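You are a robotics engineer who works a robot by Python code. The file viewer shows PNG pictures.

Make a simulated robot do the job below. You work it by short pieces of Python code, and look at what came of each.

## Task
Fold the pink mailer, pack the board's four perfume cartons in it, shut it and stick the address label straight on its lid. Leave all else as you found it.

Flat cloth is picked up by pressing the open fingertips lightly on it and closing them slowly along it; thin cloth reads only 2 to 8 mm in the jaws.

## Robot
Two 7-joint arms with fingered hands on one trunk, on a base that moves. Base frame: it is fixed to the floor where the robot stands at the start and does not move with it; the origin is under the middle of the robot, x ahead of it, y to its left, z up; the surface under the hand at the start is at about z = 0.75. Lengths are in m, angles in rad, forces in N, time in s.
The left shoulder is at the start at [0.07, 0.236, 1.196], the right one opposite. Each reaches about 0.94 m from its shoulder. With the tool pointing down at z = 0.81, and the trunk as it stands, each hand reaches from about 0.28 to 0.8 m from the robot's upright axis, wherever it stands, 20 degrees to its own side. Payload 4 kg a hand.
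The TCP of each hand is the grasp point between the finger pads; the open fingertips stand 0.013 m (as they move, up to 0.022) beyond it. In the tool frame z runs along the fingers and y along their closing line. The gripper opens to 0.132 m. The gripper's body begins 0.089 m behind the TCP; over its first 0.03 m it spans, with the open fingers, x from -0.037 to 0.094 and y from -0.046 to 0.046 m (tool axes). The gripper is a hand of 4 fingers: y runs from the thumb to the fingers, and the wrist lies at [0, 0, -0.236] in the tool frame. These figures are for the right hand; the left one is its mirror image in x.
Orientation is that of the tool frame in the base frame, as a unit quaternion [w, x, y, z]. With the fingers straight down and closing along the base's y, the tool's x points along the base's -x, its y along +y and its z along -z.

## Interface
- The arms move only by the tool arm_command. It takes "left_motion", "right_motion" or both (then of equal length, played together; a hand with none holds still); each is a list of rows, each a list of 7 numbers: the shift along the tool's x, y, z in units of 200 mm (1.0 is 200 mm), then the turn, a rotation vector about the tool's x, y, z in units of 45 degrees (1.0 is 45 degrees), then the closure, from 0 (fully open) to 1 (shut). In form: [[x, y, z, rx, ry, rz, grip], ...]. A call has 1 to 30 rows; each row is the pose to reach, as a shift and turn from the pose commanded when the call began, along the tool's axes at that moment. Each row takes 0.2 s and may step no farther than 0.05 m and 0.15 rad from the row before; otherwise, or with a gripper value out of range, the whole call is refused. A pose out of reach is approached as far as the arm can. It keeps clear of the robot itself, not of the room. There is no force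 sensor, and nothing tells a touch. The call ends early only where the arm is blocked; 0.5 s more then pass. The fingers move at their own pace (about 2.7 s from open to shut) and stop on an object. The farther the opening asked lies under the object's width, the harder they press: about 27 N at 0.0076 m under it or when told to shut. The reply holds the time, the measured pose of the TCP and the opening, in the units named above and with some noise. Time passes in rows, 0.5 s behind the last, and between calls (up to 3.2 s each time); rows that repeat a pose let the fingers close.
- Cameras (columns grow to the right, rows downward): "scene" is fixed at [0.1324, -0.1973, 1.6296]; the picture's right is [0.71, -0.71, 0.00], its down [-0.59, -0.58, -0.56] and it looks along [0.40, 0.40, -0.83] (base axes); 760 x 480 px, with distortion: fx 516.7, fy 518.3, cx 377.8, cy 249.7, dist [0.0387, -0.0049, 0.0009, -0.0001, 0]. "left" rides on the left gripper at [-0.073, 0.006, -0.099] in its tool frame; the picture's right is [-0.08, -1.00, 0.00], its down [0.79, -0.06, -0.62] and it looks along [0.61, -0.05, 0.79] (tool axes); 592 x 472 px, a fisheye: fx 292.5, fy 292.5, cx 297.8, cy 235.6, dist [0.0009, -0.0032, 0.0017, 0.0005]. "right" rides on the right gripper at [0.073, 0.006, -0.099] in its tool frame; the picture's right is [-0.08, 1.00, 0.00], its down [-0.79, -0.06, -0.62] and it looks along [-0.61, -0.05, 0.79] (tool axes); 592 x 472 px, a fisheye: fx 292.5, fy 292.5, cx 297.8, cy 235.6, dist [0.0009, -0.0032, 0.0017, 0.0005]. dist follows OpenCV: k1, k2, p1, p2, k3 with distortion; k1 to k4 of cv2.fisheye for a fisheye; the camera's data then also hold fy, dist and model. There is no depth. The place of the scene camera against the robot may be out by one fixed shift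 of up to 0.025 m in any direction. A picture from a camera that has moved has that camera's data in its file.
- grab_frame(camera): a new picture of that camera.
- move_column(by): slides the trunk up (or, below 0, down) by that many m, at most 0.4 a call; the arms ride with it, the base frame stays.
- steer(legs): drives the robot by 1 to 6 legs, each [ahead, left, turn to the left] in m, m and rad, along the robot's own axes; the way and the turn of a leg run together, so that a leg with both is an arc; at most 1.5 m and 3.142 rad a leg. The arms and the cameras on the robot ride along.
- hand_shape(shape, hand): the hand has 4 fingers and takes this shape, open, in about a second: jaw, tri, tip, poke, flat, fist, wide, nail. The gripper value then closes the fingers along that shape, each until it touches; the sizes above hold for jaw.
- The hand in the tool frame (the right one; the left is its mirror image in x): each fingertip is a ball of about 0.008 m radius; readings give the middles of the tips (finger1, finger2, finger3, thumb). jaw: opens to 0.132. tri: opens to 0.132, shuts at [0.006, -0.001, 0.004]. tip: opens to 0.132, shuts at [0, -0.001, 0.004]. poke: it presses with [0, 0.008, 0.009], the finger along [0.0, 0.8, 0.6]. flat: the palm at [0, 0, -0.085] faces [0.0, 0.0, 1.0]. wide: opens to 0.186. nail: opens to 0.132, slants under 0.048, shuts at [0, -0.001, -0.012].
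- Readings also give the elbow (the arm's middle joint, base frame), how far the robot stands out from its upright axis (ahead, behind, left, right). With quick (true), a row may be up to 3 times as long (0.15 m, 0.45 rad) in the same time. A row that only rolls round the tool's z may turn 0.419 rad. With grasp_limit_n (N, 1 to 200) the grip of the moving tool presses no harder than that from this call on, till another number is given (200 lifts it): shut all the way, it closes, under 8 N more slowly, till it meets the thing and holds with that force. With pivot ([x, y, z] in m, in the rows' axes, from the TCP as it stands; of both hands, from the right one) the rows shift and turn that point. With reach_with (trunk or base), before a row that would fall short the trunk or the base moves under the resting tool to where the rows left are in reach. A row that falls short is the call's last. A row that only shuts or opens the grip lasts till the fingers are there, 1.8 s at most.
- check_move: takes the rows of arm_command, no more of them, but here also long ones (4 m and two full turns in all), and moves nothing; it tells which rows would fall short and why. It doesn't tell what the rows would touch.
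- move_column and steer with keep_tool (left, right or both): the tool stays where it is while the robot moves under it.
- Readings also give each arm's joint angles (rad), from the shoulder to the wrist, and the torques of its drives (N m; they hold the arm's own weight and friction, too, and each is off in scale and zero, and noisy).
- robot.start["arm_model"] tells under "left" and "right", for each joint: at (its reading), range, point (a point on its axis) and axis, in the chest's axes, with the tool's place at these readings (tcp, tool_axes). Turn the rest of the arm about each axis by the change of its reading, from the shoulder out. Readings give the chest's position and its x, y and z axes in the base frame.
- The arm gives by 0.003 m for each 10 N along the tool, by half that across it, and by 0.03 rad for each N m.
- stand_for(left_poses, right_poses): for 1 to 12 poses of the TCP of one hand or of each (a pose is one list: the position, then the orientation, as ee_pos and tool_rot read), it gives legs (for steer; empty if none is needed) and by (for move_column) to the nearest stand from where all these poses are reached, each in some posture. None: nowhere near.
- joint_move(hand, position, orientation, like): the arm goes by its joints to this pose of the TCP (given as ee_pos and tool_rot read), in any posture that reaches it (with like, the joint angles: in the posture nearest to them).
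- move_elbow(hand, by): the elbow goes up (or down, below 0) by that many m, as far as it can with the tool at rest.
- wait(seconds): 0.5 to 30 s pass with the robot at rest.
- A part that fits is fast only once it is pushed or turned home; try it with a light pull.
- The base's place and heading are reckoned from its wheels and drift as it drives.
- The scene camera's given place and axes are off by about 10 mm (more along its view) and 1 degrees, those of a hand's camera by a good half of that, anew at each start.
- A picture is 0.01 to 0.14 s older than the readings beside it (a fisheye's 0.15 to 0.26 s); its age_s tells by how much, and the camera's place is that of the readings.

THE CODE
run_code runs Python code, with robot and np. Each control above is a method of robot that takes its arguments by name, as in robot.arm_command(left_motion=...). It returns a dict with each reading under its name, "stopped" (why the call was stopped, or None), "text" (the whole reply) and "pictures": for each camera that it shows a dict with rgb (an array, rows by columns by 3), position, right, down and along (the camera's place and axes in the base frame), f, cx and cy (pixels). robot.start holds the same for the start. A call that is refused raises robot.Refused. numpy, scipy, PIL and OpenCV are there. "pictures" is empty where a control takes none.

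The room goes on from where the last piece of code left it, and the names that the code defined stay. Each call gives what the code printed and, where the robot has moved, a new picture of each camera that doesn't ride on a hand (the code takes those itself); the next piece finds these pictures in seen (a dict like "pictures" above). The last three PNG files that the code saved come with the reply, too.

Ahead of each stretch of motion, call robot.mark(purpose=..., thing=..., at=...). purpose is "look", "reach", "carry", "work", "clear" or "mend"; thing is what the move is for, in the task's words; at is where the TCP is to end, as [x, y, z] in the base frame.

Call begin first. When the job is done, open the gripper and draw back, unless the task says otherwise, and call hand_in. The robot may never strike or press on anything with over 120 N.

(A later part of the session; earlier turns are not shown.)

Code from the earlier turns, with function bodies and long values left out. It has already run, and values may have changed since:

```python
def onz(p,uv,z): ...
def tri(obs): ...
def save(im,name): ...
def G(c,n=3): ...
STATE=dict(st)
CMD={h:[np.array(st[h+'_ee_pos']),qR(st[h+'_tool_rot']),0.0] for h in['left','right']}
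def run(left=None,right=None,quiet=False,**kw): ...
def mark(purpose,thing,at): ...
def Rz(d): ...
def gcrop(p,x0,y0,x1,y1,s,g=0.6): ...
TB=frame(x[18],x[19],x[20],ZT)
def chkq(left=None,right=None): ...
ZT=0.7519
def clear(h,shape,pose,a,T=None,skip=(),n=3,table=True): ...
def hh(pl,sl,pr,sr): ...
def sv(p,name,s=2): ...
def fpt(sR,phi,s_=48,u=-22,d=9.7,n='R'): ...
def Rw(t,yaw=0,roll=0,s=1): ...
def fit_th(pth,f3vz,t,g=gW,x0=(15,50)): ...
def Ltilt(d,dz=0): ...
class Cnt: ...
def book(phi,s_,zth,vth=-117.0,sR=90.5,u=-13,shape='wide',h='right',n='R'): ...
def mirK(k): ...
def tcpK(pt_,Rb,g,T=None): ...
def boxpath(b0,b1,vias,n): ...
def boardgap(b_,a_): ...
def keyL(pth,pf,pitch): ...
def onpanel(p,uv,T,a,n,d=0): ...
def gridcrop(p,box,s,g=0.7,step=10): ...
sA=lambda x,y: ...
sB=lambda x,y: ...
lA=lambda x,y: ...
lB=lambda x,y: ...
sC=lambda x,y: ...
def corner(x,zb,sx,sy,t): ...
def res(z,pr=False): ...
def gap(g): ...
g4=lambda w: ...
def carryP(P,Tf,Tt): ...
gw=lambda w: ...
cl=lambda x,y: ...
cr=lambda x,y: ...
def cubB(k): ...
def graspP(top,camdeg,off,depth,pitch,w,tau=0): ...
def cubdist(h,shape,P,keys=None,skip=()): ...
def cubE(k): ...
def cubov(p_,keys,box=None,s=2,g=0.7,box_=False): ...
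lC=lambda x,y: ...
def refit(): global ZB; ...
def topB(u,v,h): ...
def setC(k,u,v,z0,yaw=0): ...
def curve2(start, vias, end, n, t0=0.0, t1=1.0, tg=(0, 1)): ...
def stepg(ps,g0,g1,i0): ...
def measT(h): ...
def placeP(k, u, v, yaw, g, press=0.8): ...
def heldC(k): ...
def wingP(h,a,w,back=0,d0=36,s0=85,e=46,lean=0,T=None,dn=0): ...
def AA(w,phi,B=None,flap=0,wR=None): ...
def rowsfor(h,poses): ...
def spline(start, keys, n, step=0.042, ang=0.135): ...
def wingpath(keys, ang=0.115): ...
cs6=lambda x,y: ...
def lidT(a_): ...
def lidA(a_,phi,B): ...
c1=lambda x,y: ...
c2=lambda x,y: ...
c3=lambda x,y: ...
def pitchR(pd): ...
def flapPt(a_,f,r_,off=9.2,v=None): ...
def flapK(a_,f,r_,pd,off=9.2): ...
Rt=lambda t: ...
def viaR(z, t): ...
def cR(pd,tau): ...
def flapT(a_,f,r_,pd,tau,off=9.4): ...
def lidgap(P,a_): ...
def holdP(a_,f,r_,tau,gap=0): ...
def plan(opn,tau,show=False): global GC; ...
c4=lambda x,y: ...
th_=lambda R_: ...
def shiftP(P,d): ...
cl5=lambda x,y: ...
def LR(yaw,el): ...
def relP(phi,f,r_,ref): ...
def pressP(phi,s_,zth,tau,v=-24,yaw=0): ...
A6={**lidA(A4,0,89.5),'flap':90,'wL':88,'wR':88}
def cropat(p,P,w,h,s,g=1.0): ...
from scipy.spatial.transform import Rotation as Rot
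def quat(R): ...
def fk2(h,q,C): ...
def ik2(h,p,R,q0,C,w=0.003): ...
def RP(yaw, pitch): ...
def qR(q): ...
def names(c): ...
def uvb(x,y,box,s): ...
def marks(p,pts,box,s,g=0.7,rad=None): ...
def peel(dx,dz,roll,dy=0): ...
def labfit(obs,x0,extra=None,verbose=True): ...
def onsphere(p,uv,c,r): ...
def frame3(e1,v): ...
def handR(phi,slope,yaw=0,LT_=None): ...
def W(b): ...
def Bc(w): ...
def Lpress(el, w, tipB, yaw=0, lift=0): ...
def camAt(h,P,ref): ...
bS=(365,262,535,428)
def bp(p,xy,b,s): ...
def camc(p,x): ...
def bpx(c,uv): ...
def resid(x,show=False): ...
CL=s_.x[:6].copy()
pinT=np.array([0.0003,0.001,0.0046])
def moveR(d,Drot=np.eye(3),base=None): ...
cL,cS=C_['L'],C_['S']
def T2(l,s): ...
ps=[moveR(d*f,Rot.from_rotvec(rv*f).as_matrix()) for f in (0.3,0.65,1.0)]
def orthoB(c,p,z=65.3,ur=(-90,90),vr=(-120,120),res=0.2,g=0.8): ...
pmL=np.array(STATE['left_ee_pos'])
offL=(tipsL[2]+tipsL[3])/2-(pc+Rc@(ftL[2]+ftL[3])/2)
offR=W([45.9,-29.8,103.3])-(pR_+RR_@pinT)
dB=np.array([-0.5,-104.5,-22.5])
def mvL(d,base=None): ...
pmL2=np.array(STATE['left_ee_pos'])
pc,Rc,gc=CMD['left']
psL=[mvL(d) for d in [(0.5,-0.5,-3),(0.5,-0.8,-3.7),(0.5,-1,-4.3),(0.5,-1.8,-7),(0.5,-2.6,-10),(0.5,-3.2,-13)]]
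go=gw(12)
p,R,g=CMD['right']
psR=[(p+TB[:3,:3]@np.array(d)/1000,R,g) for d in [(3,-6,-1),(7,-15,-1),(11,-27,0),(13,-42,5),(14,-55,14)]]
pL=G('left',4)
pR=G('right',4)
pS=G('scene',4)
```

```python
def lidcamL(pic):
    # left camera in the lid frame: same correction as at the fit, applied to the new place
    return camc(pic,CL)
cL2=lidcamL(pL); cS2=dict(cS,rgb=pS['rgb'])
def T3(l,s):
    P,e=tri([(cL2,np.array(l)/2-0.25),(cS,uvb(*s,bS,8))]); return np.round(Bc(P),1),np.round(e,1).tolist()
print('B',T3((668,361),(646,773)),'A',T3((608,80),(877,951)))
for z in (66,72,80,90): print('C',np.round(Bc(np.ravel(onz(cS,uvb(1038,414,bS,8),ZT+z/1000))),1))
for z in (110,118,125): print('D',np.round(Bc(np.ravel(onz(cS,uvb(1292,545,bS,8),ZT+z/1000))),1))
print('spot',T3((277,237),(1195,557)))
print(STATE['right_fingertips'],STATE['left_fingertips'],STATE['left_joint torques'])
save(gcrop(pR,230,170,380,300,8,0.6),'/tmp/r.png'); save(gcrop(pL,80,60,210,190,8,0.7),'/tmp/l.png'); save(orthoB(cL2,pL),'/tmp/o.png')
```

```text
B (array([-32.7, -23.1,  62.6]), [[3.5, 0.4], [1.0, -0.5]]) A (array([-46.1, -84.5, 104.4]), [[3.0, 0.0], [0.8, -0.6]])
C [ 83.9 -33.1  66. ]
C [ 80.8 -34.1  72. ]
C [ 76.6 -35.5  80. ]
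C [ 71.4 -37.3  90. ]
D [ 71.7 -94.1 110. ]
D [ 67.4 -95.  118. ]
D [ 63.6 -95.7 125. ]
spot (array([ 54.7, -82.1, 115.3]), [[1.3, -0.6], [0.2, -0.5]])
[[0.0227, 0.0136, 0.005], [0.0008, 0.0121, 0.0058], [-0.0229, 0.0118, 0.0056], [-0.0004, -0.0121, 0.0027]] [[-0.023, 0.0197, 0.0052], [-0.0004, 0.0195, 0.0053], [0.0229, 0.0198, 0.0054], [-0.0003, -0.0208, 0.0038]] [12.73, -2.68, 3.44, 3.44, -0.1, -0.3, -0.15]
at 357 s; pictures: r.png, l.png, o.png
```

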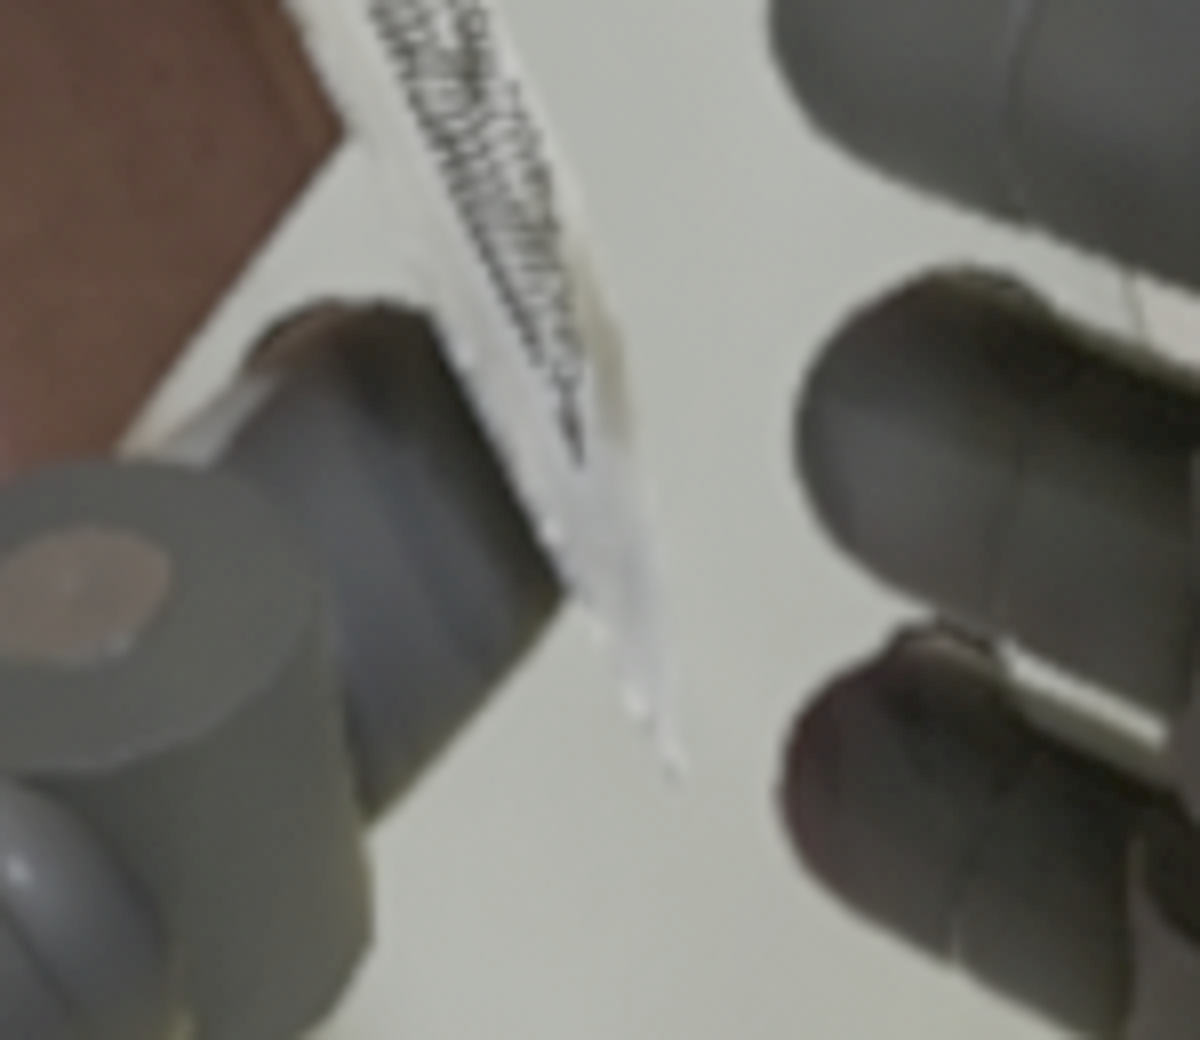

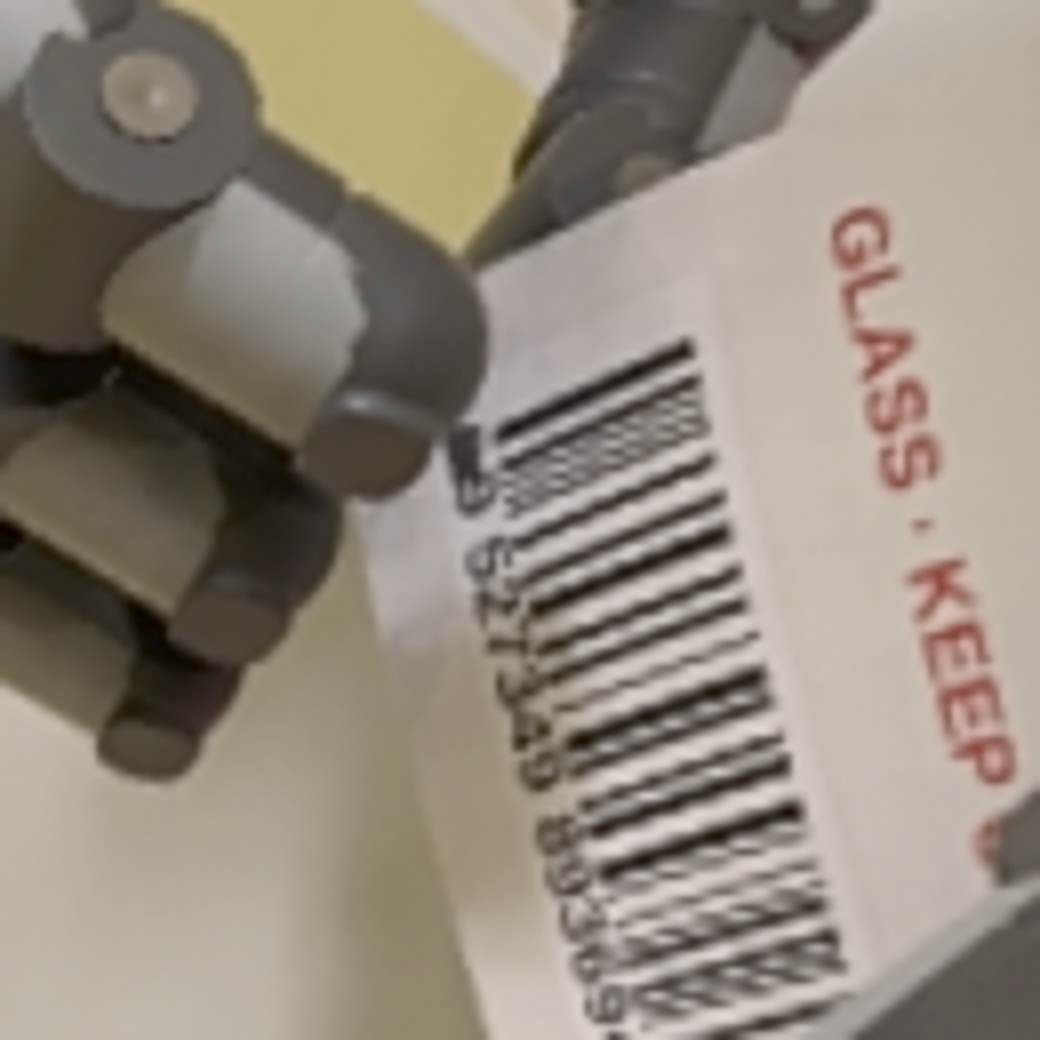

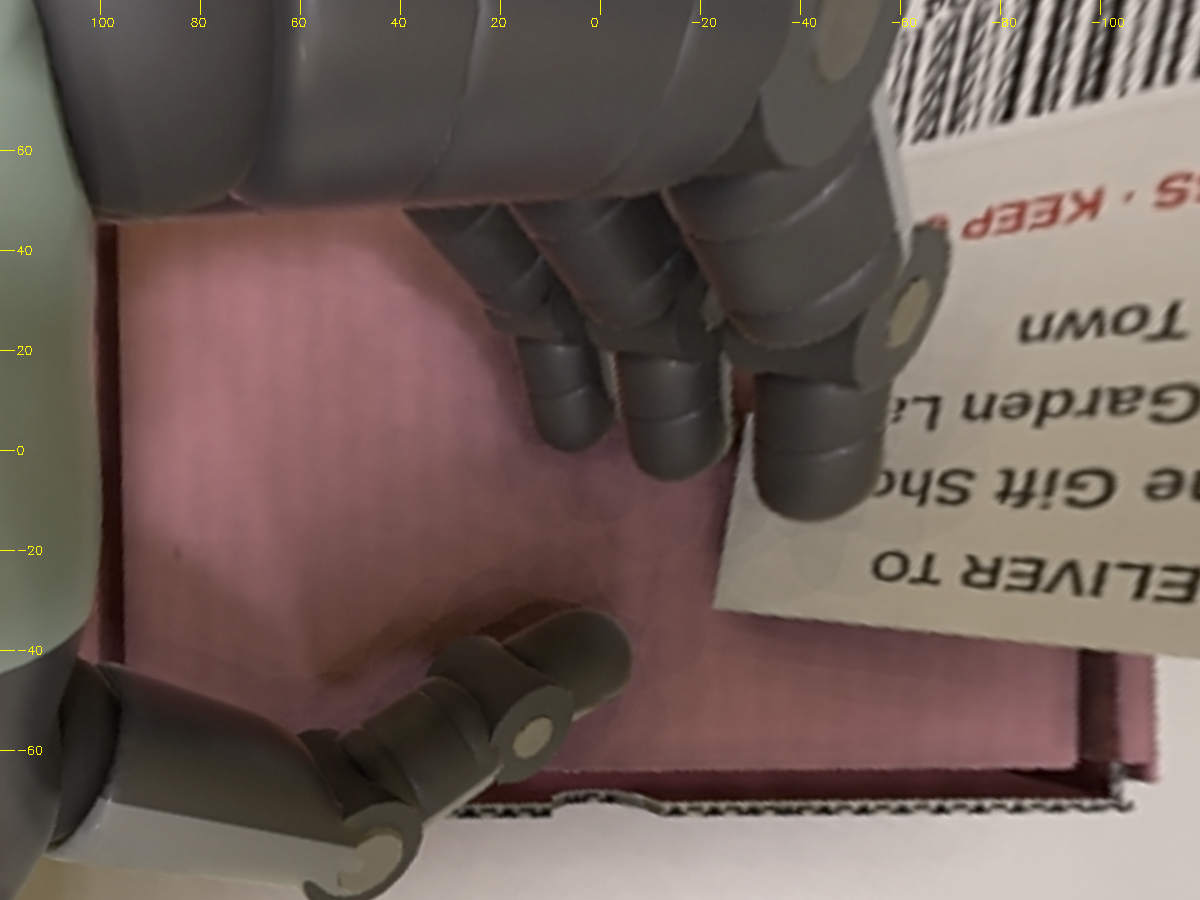

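```python
print('anchored edge earlier',[np.round(bpx(cL2,np.array(x)/2-0.25),1) for x in [(578,536),(650,514),(712,495)]])
p,R,g=CMD['right']
mark('mend','address label',STATE['right_ee_pos'])
r=run(right=[(p,R,1.0),(p,R,1.0)],grasp_limit_n=4)
pL=G('left',3); pR=G('right',3); pS=G('scene',3)
print(STATE['right_fingertips'])
bS2=(400,280,560,420)
save(gcrop(pS,*bS,8,0.8),'/tmp/s.png'); sv(pL,'/tmp/l.png'); sv(pR,'/tmp/r.png')
```

```text
anchored edge earlier [array([ 2.3, 13.5]), array([-16.7,  13.5]), array([-32.2,  13.6])]
["right joints allow a turn about the tool's z of: [2.967, -4.887]"]
t 358.6
right B [ 57.9 -90.6 118.7] dev [-3.9 -4.5  1.9] rot dev [ 0.  0. -0.] w 0.003 g 1.0
   tips [[38.9, -80.9, 128.3], [59.6, -83.9, 120.7], [81.3, -86.1, 115.5], [54.8, -92.6, 108.4]]
   q [1.218, 1.025, -1.874, 1.049, -0.679, 1.183, 0.62] tau [17.99, 5.77, 6.84, -2.01, 0.41, 1.11, 0.16]
[[0.0222, 0.0063, 0.0036], [0.0, 0.0052, 0.0049], [-0.0223, 0.0068, 0.0058], [-0.0002, -0.0105, 0.003]]
at 359 s; pictures: scene, s.png, l.png, r.png
```

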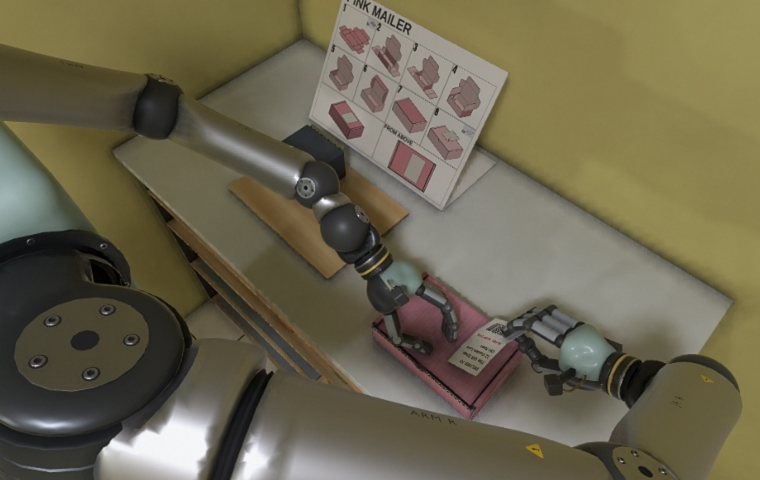

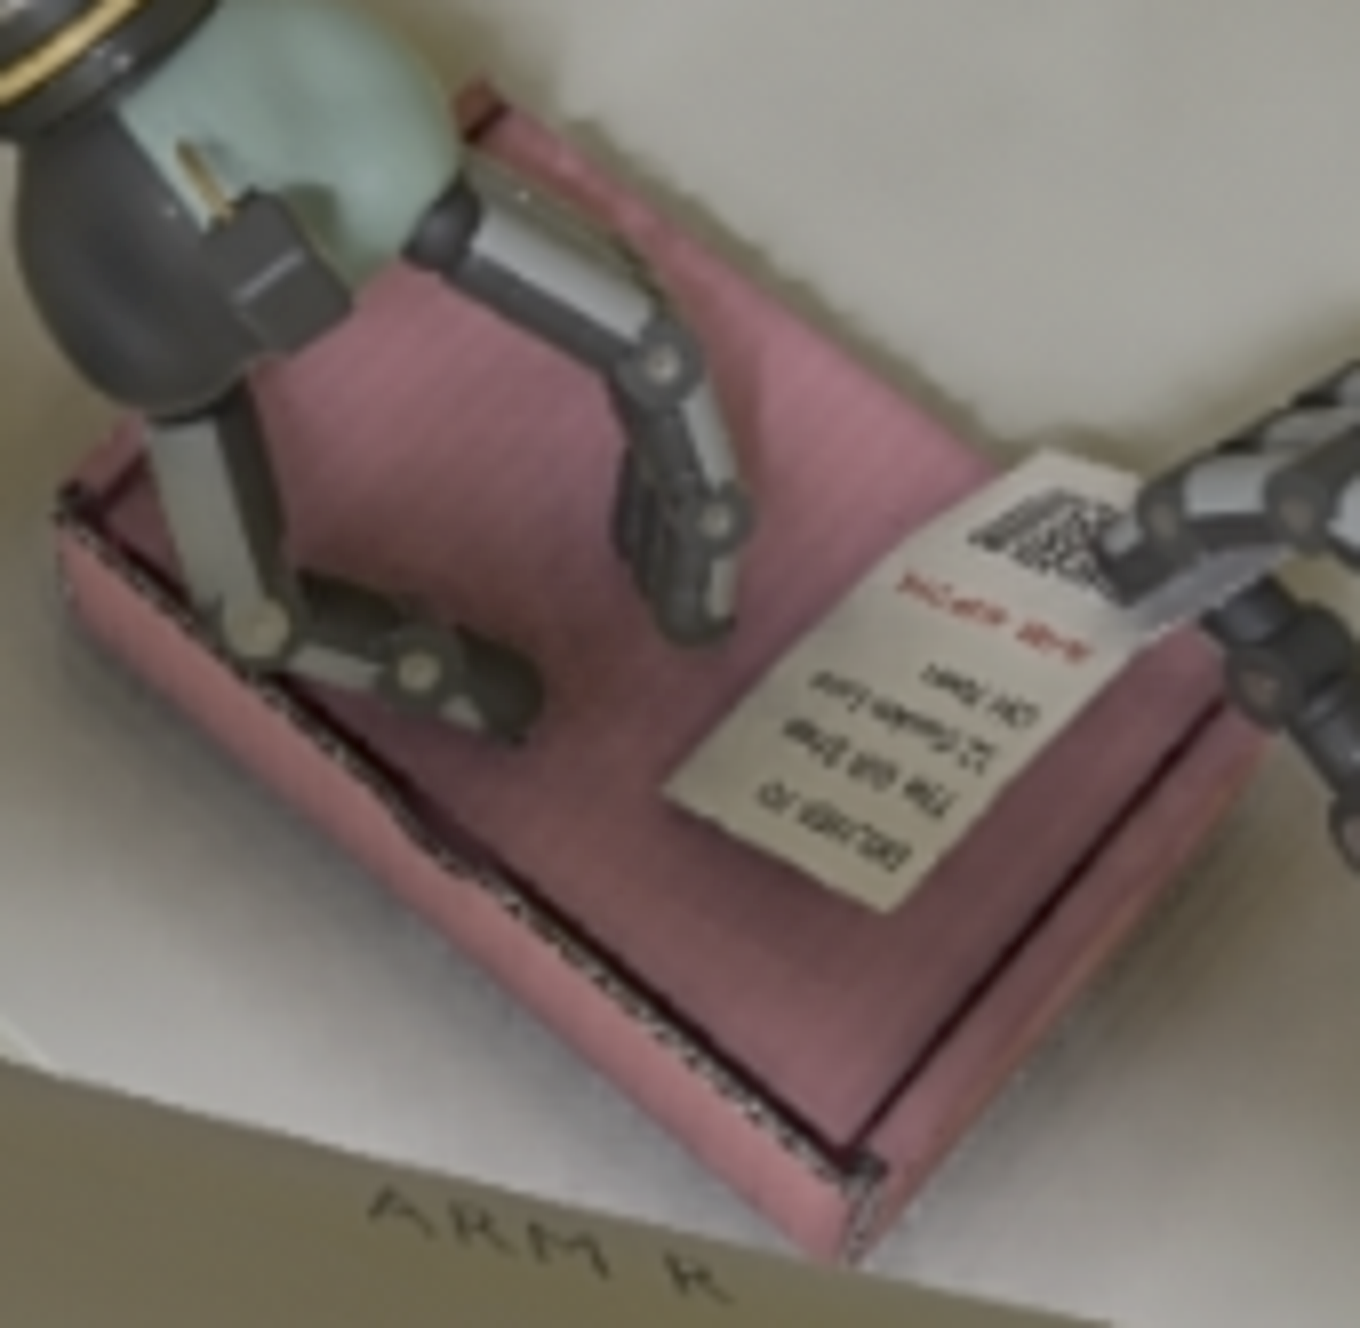

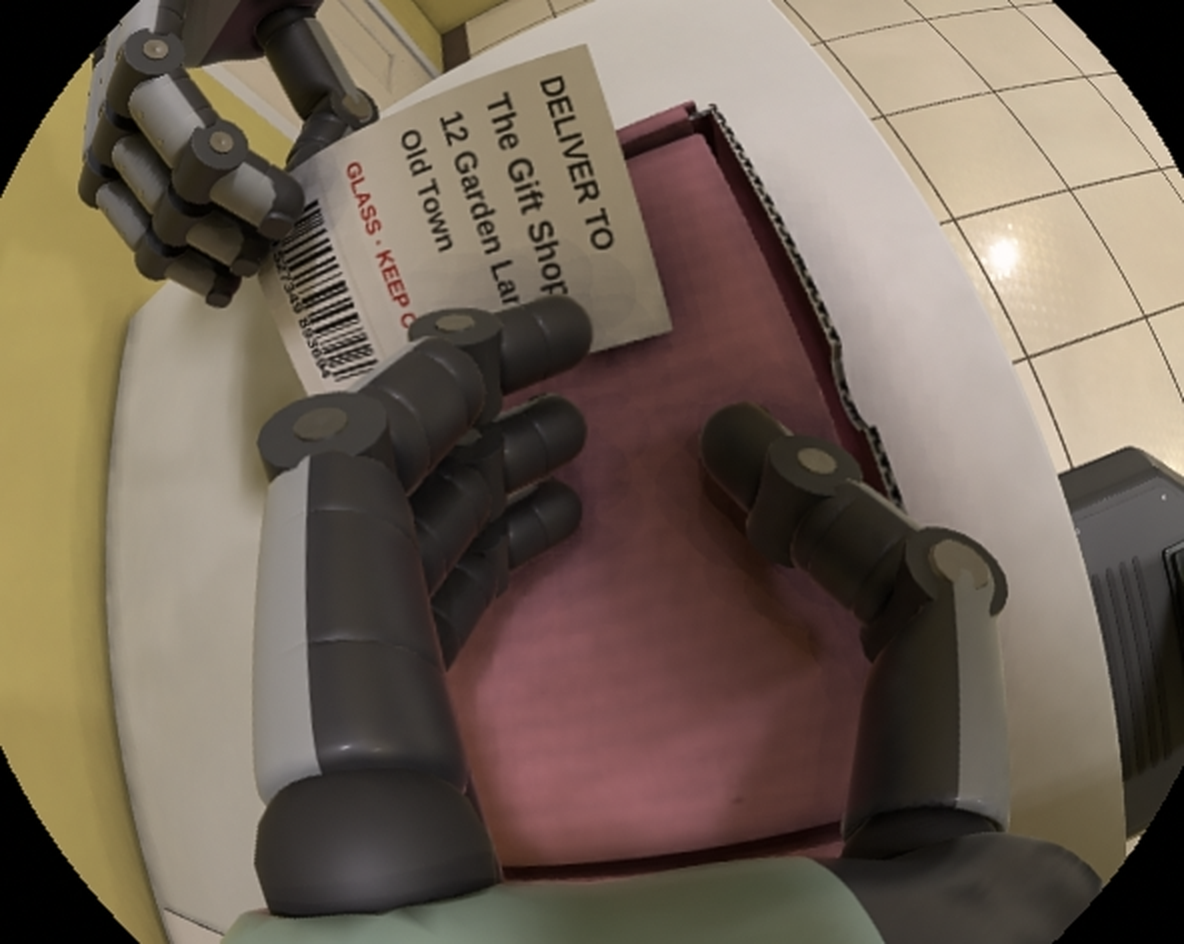

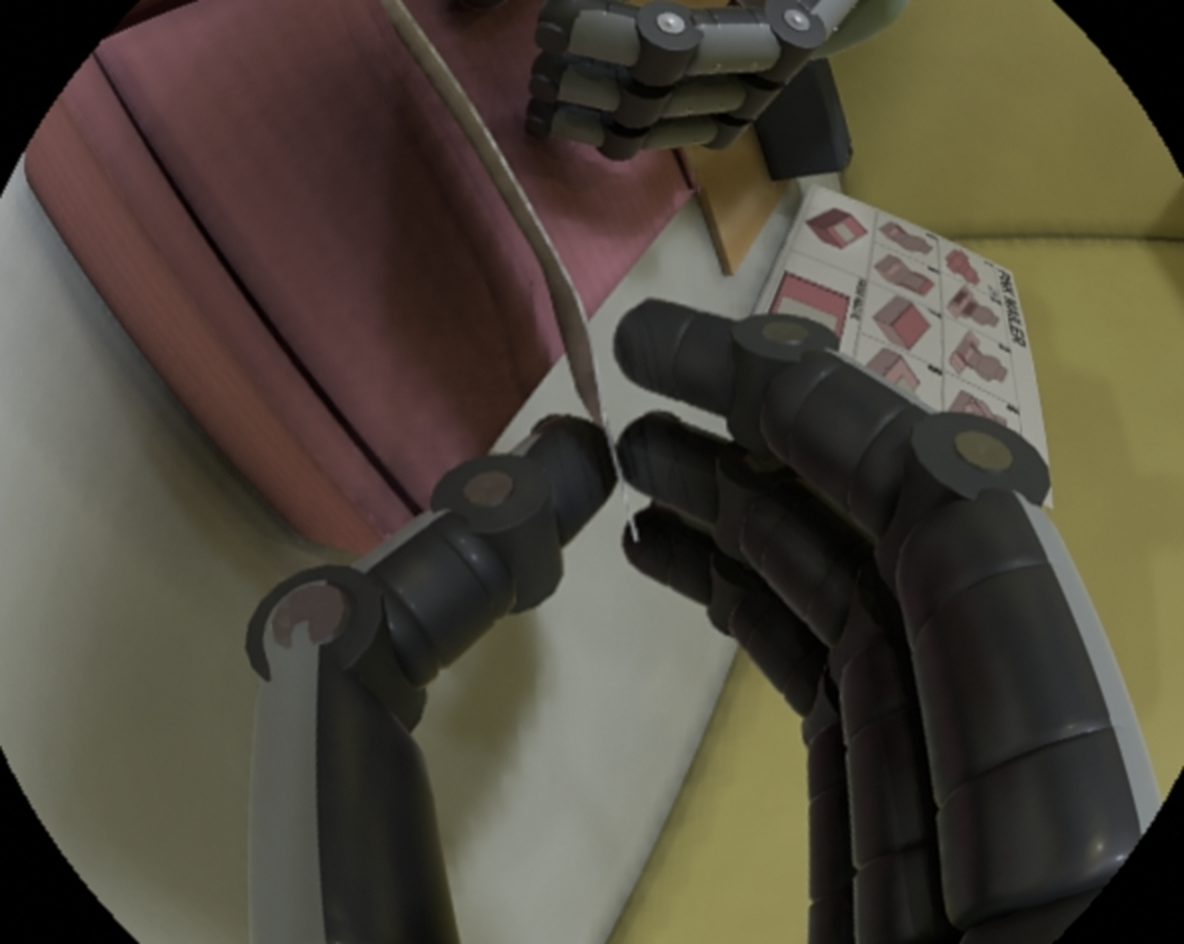

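```python
cL2=lidcamL(pL)
print('B',T3((672,330),(661,791)),'A',T3((586,44),(886,915)))
for z in (66,72,78,84): print('C',np.round(Bc(np.ravel(onz(cS,uvb(1046,446,bS,8),ZT+z/1000))),1))
pm=np.array(STATE['right_ee_pos']); Rm=qR(STATE['right_tool_rot'])
pinT2=np.array([0,-0.0033,0.004]); offRm=W([45.9,-29.8,103.3])-W([45.1,-37.8,101.3])-ps[-1][1]@pinT; print(offRm*1000)
print('pinch',Bc(pm+Rm@pinT2+offRm))
save(orthoB(cL2,pL),'/tmp/o.png'); save(orthoB(cS,pS),'/tmp/o2.png')
```

```text
B (array([-35.9, -28.6,  67.9]), [[2.9, 0.3], [0.8, -0.5]]) A (array([-44.9, -83.2, 118.7]), [[3.3, -0.1], [0.8, -0.7]])
C [ 79.  -38.8  66. ]
C [ 75.9 -39.8  72. ]
C [ 72.8 -40.8  78. ]
C [ 69.7 -41.8  84. ]
[0.769  3.4532 3.2669]
pinch [ 57.6531 -85.0664 117.3088]
at 359 s; pictures: o.png, o2.png
```

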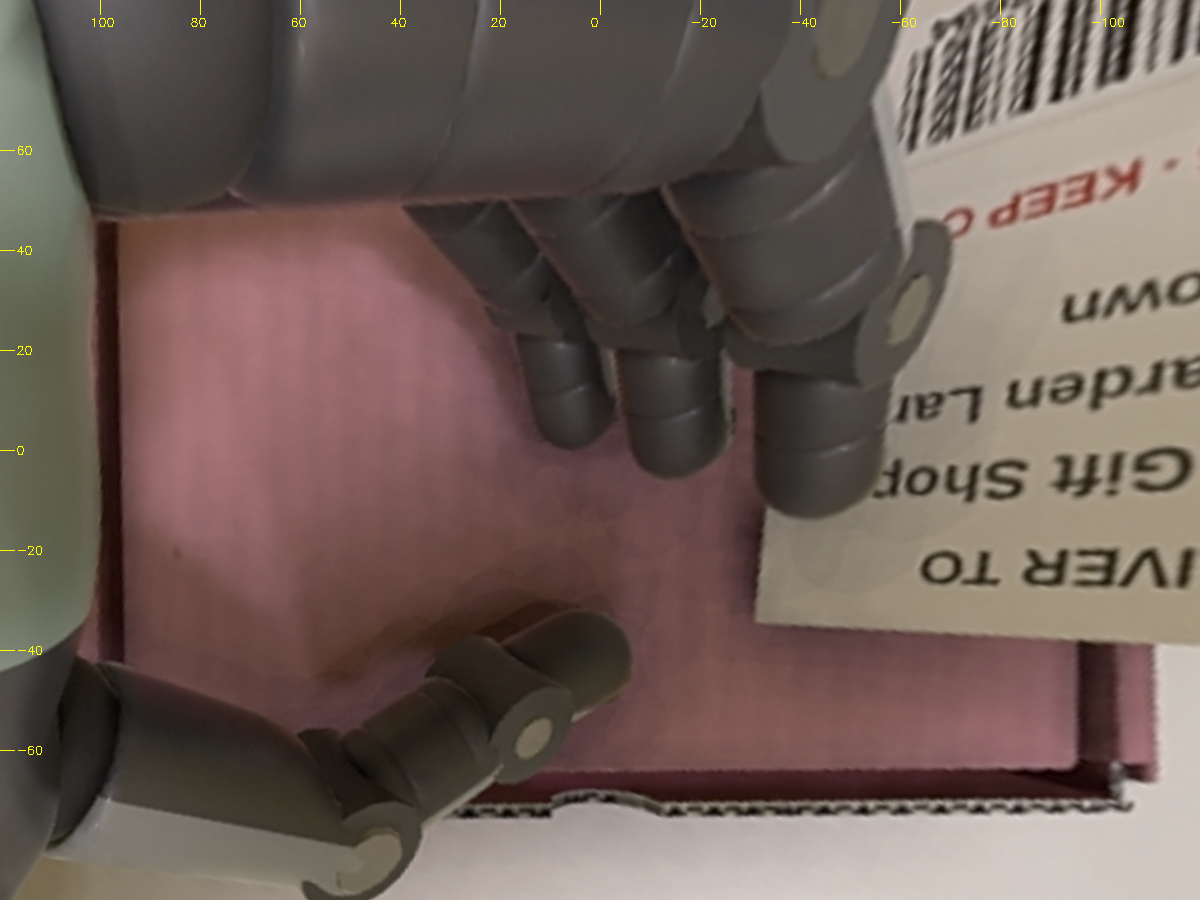

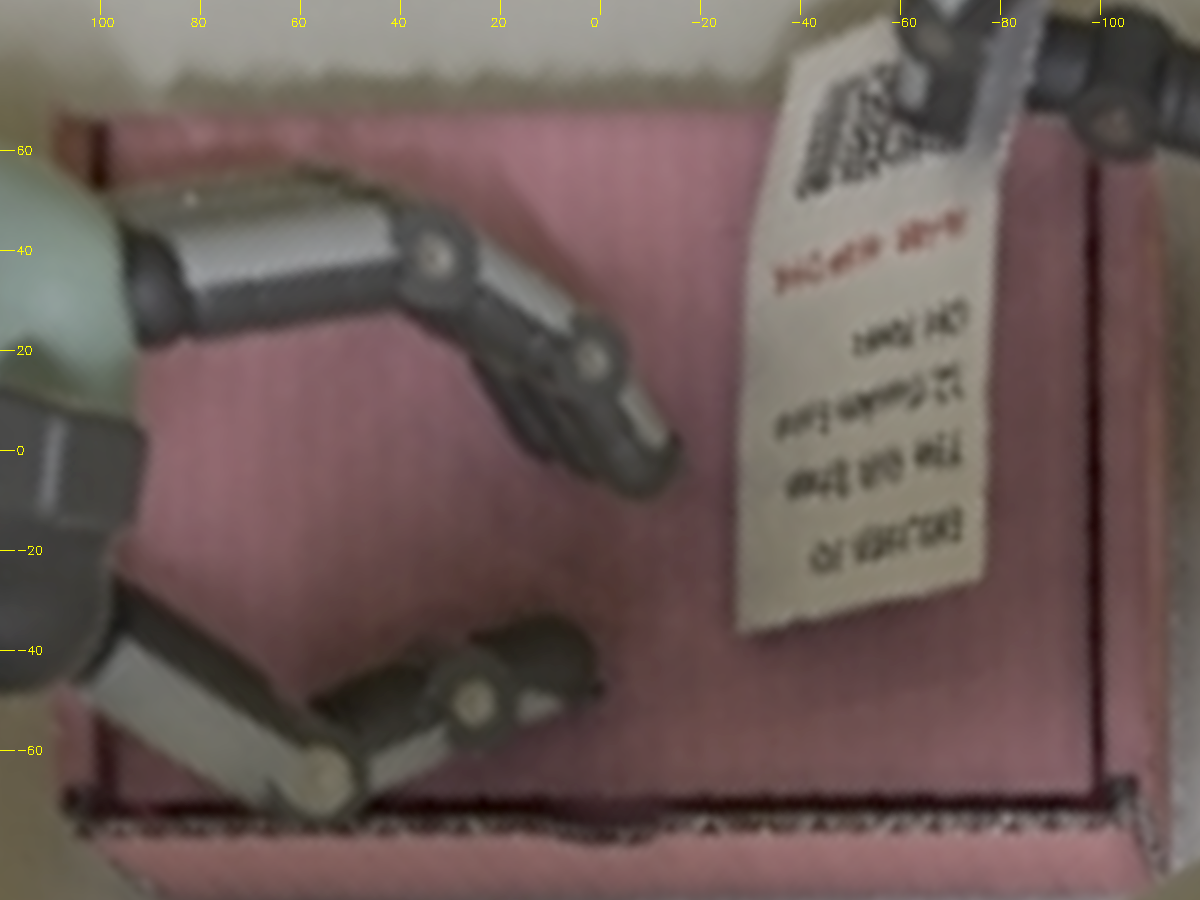

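```python
pinL=np.array([56.5,-85,116.])
Cw=onsphere(cS,uvb(1046,446,bS,8),W(pinL),0.061); Kw=onsphere(cS,uvb(897,547,bS,8),W(pinL),0.0658)
Cb,Kb=Bc(Cw),Bc(Kw); print(Cb,Kb,np.linalg.norm(Cb-Kb))
Fn=frame3(Cb-Kb,pinL-Cb); ph=np.radians(38)
Ft=frame3(np.array([1.,0,0.02]),np.array([0,-np.cos(ph),np.sin(ph)]))
Db=Ft@Fn.T; rv=Rot.from_matrix(TB[:3,:3]@Db@TB[:3,:3].T).as_rotvec(); print(np.degrees(rv))
for nm_,c in [('B',[-37,-28.6,67.9]),('A',[-46,-83,118.7]),('C',Cb),('K',Kb)]: print(nm_,np.round(Db@(np.array(c)-pinL)+[46,-28.5,102.5],1))
p,R,g=CMD['right']; pinT=pinT2
offR=W(pinL)-(p+R@pinT); print(offR*1000)
d=np.array([46,-28.5,102.5])-pinL
psR=[moveR([0,0,0]+np.array([d[0]*f,d[1]*f,h_]),Rot.from_rotvec(rv*f2).as_matrix()) for f,h_,f2 in [(0.03,3,0.1),(0.15,6,0.3),(0.4,6,0.55),(0.68,3,0.8),(0.9,-3,1),(1,-9,1),(1,d[2],1)]]
pc,Rc,gc=CMD['left']
psL=[mvL(x) for x in [(0,1,8),(0,12,17),(0,28,22),(0,42,24),(0,48,25),(0,48,25),(0,48,25)]]
print(chkq(left=psL,right=psR),hh([(a+offL,b,c) for a,b,c in psL],'wide',[(a+offR,b,c) for a,b,c in psR],'wide'))
print(clear('right','wide',(psR[-1][0]+offR,psR[-1][1],1.0),A6,n=2),np.round(psR[-1][1],2))
```

```text
[ 73.0517 -40.7082  77.4607] [ 29.8748 -33.3851  85.0705] 44.449859401156495
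[ -0.8412 -10.9848   9.5866]
B [-44.6  11.6  36. ]
A [-54.  -43.6  85.8]
C [62.1 18.  66.5]
K [17.7 18.  65.6]
[-4.2658 -0.914   3.816 ]
every row is in reach (54.1, 5, 'f1tip', 'f1tip')
[('lid', (15.4, 'thP')), ('rR', (17.0, 'thP'))] [[-1.    0.08 -0.03]
 [ 0.01  0.49  0.87]
 [ 0.08  0.87 -0.49]]
at 359 s; pictures: scene
```

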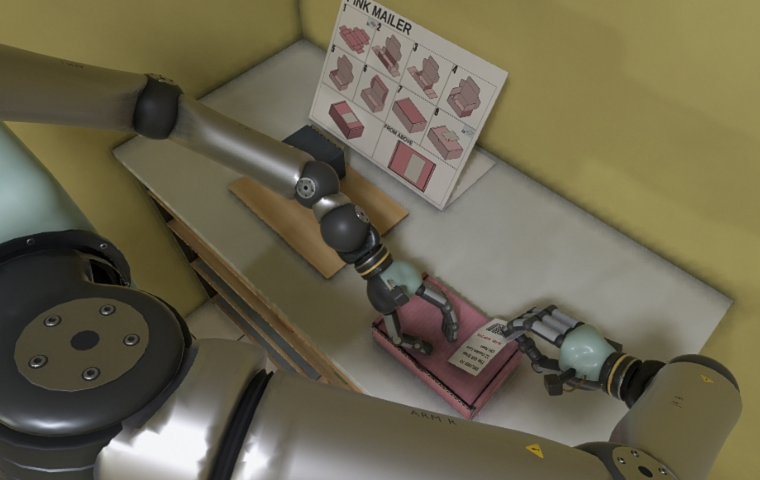

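```python
Bb=np.array([-37,-28.6,67.9]); Cb=np.array([74,-40.4,76.])
Fn=frame3(Cb-Bb,pinL-Bb); ph=np.radians(42); sl=np.radians(3.5)
D1=frame3(np.array([np.cos(sl),0,np.sin(sl)]),np.array([0,-np.cos(ph),np.sin(ph)]))@Fn.T
rv1=Rot.from_matrix(D1).as_rotvec(); pin_a=np.array([-56,18.5,64.5])-D1@(Bb-pinL); print(np.degrees(rv1),pin_a)
rv2=np.radians([-0.8,-8,10.5]); pin_b=np.array([46.5,-28.3,102.0])
d=pin_a-pinL
psR=[moveR([d[0]*f,d[1]*f,h_],Rot.from_rotvec(rv1*f2).as_matrix()) for f,h_,f2 in [(0.03,3,0.1),(0.15,6,0.3),(0.42,7,0.6),(0.72,5,0.85),(0.93,1,1),(1,d[2]+2,1)]]
psR+=[moveR(d+(pin_b-pin_a)*f,Rot.from_rotvec(rv1+(rv2-rv1)*f).as_matrix()) for f in (0.25,0.62,1)]
psL=[mvL(x) for x in [(0,1,8),(0,12,17),(0,28,22),(0,42,24),(0,48,25)]+[(0,48,25)]*4]
print(chkq(left=psL,right=psR),clear('right','wide',(psR[-1][0]+offR,psR[-1][1],1.0),A6,n=2))
mark('mend','address label',psR[-1][0])
pm1=pm.copy();Rm1=Rm.copy()
r=run(left=psL,right=psR)
pL=G('left',4); pR=G('right',4); pS=G('scene',4)
pm=np.array(STATE['right_ee_pos']); Rm=qR(STATE['right_tool_rot'])
print('pinch',pinL+Bc(pm+Rm@pinT)-Bc(pm1+Rm1@pinT),STATE['right_fingertips'])
save(gcrop(pS,*bS,8,0.8),'/tmp/s.png'); sv(pL,'/tmp/l.png'); sv(pR,'/tmp/r.png')
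```

```text
[-0.4533  0.6756  6.0354] [ 43.4538 -27.3498 111.8662]
every row is in reach [('lid', (15.3, 'thP')), ('rR', (16.9, 'thP'))]
["left joints allow a turn about the tool's z of: [5.585, -1.745]", "right joints allow a turn about the tool's z of: [3.142, -4.189]"]
t 360.8
left B [-27.6  49.6 106.3] dev [ 1.2 -2.   0.7] rot dev [ 0.3  0.2 -0.2] w 0.0258 g 0.869
   tips [[-20.8, 28.1, 127.3], [-10.4, 40.4, 111.4], [0.9, 52.8, 95.2], [-47.0, 51.3, 95.1]]
   q [0.864, 0.316, -1.47, 1.627, -0.538, -0.199, 1.915] tau [15.44, -3.01, 7.12, 5.49, 1.33, 0.45, -0.01]
right B [ 49.3 -33.3 105.1] dev [-2.1 -4.1  2.1] rot dev [ 0.4 -0.2 -0.2] w 0.0013 g 1.0
   tips [[26.4, -28.3, 111.2], [49.6, -26.5, 107.2], [72.7, -25.8, 103.7], [48.1, -35.8, 94.5]]
   q [1.26, 0.97, -1.972, 1.157, -0.55, 1.117, 0.548] tau [18.14, 4.58, 8.06, -0.75, 0.73, 0.78, 0.06]
pinch [ 48.2755 -27.9215 102.2664] [[0.0235, 0.0052, 0.0031], [0.0, 0.0052, 0.0049], [-0.0234, 0.0051, 0.0055], [-0.0002, -0.0105, 0.003]]
at 361 s; pictures: scene, s.png, l.png, r.png
```

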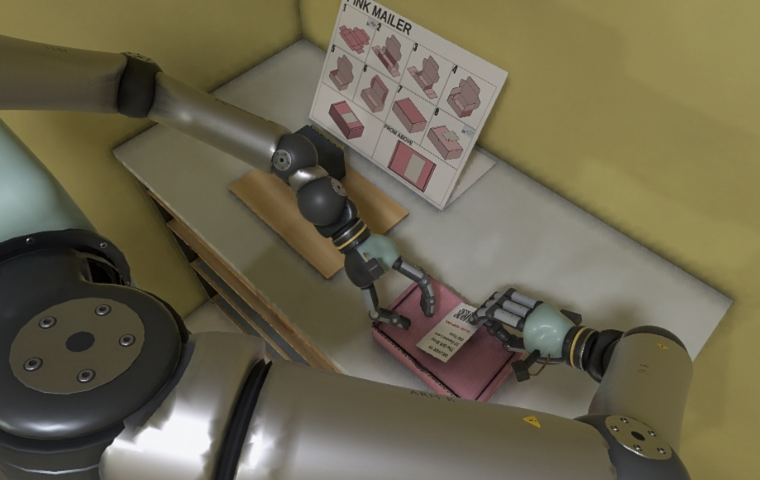

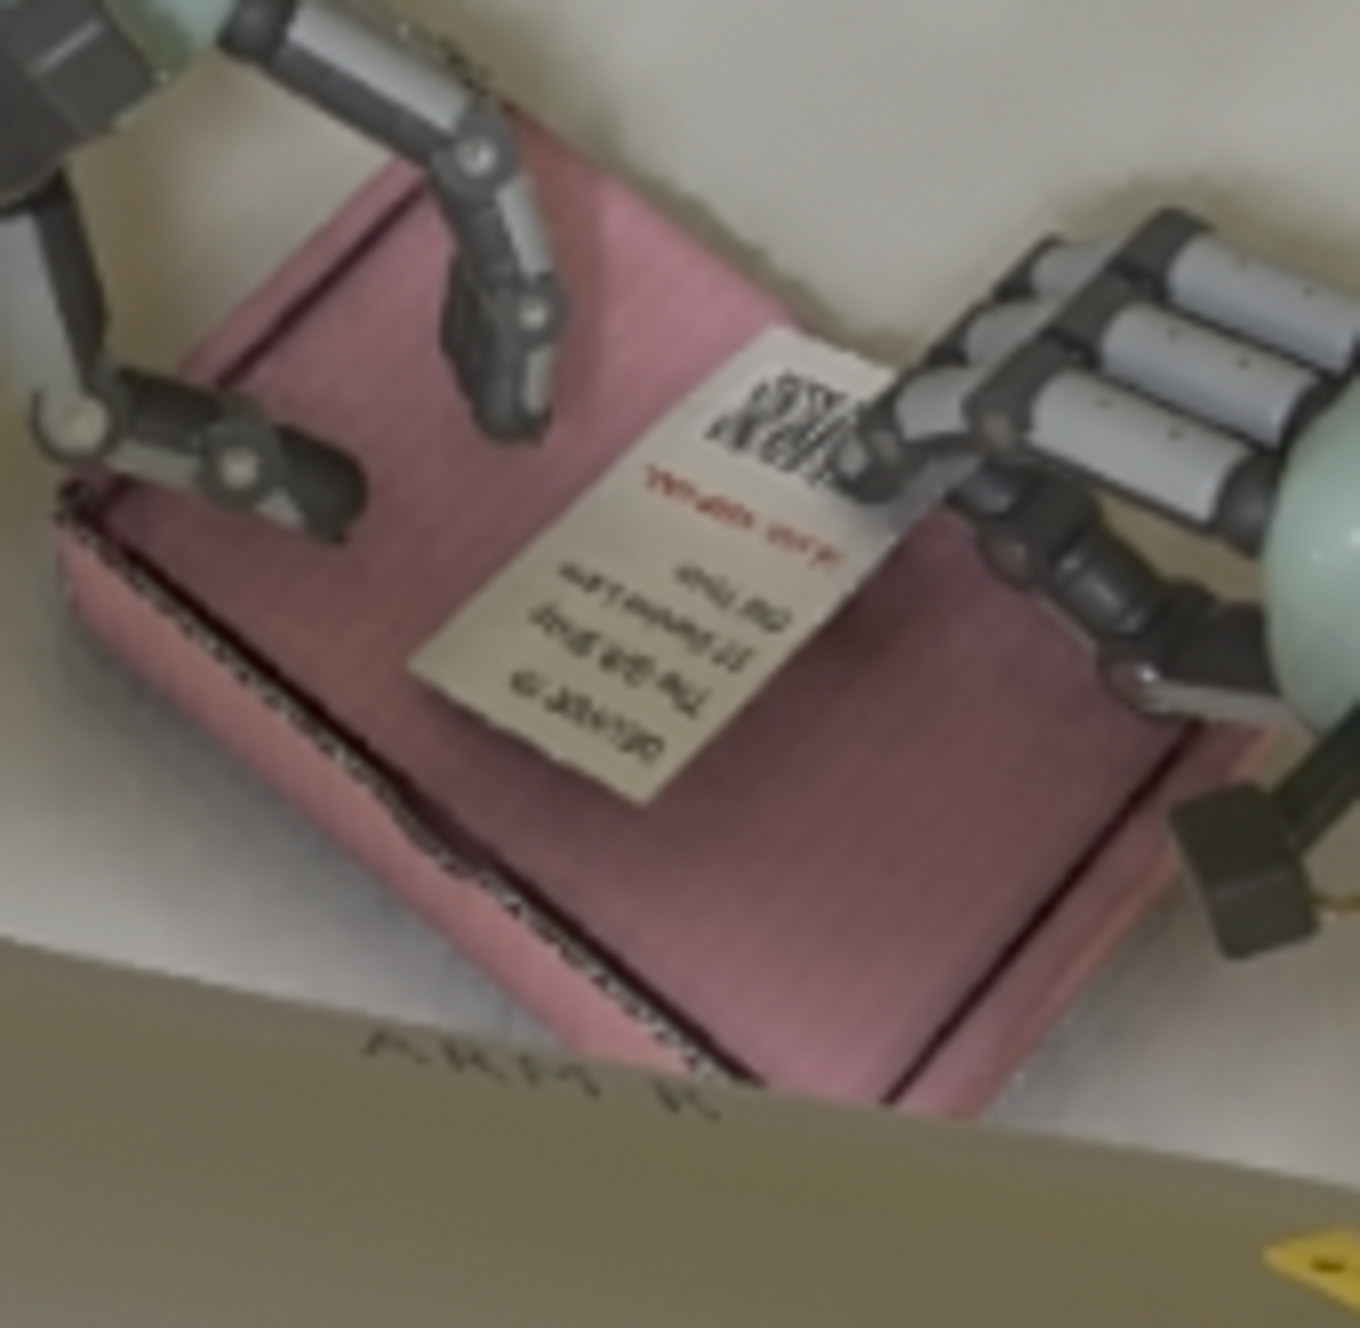

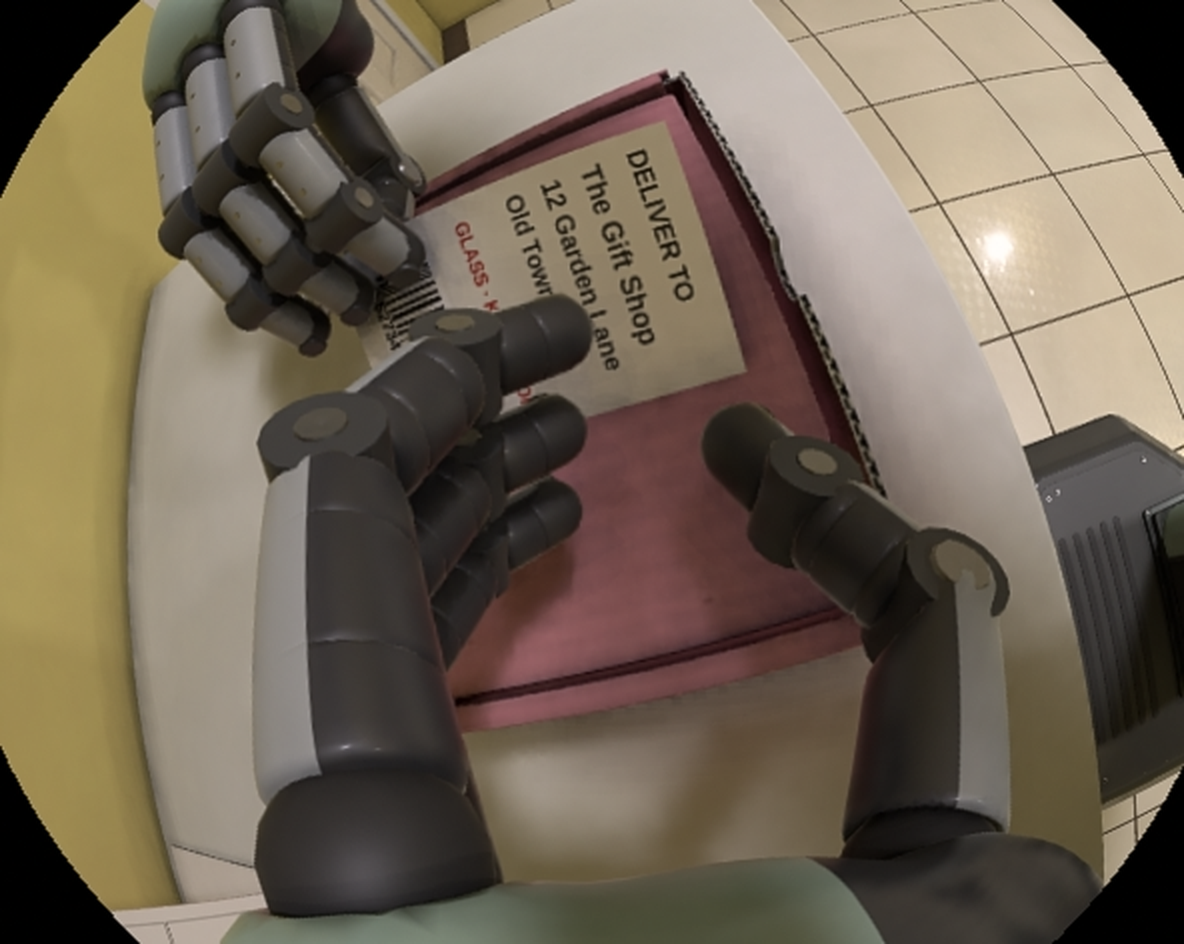

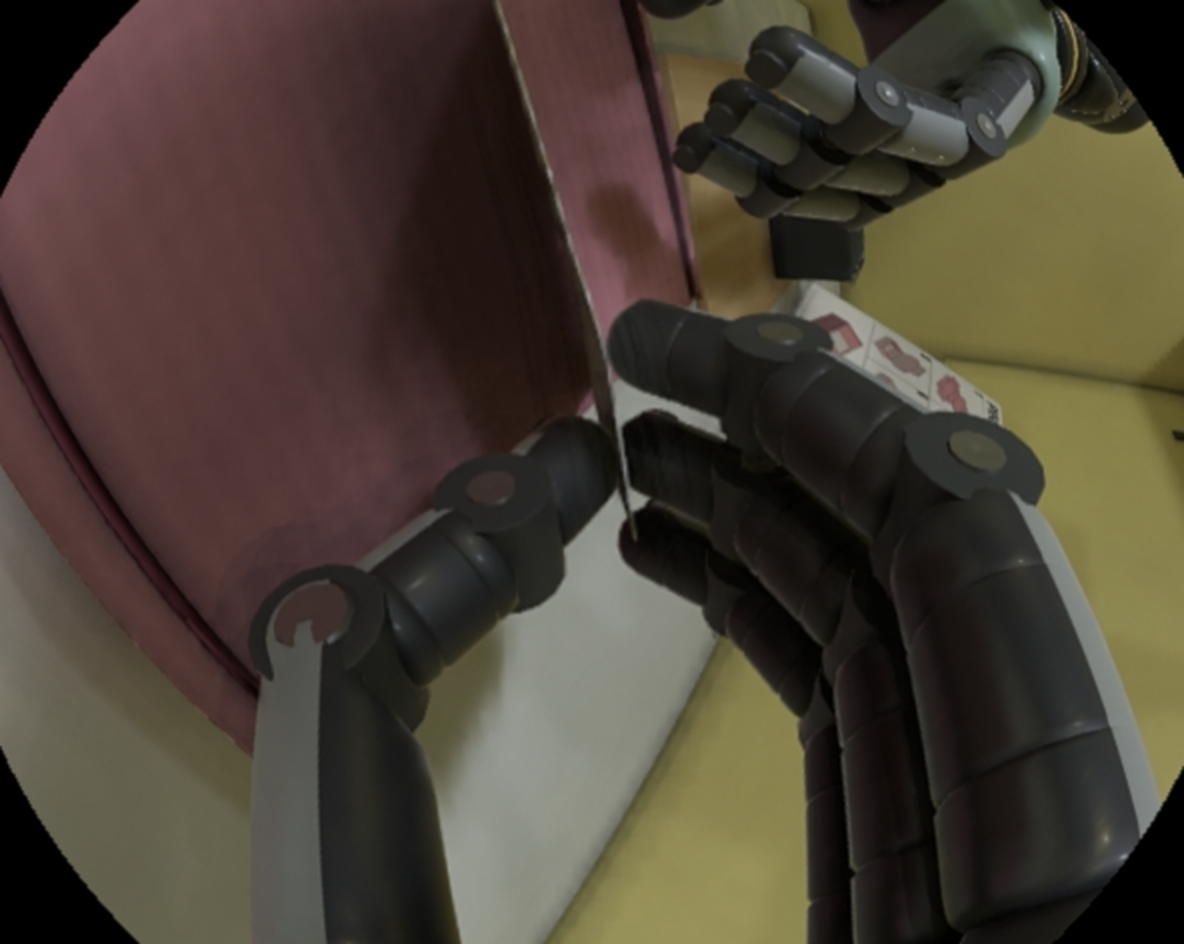

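```python
cL2=lidcamL(pL)
print('B',T3((746,372),(406,666)),'A',T3((665,122),(642,807)))
print('edge L',[np.round(bpx(cL2,np.array(x)/2-0.25),1) for x in [(746,372),(670,394),(588,418)]])
print('edge S',[np.round(bpx(cS,uvb(*x,bS,8)),1) for x in [(406,666),(530,547),(660,420),(770,324)]])
print('front L',[np.round(bpx(cL2,np.array(x)/2-0.25),1) for x in [(673,95),(760,272),(826,432)]])
save(orthoB(cL2,pL),'/tmp/o.png'); save(orthoB(cS,pS),'/tmp/o2.png')
```

```text
B (array([-50.7,  27.5,  65.1]), [[1.1, 0.3], [0.4, -0.1]]) A (array([-55.8, -34.6, 105.9]), [[1.4, 0.1], [0.4, -0.3]])
edge L [array([-50.2,  27.2]), array([-27.3,  25.9]), array([-1.6, 24.3])]
edge S [array([-51.4,  27.7]), array([-13.4,  26.2]), array([28.1, 25. ]), array([62.3, 22.1])]
front L [array([-65.5, -93.5]), array([-65.1,  -2.3]), array([-65.6,  51.2])]
at 361 s; pictures: o.png, o2.png
```

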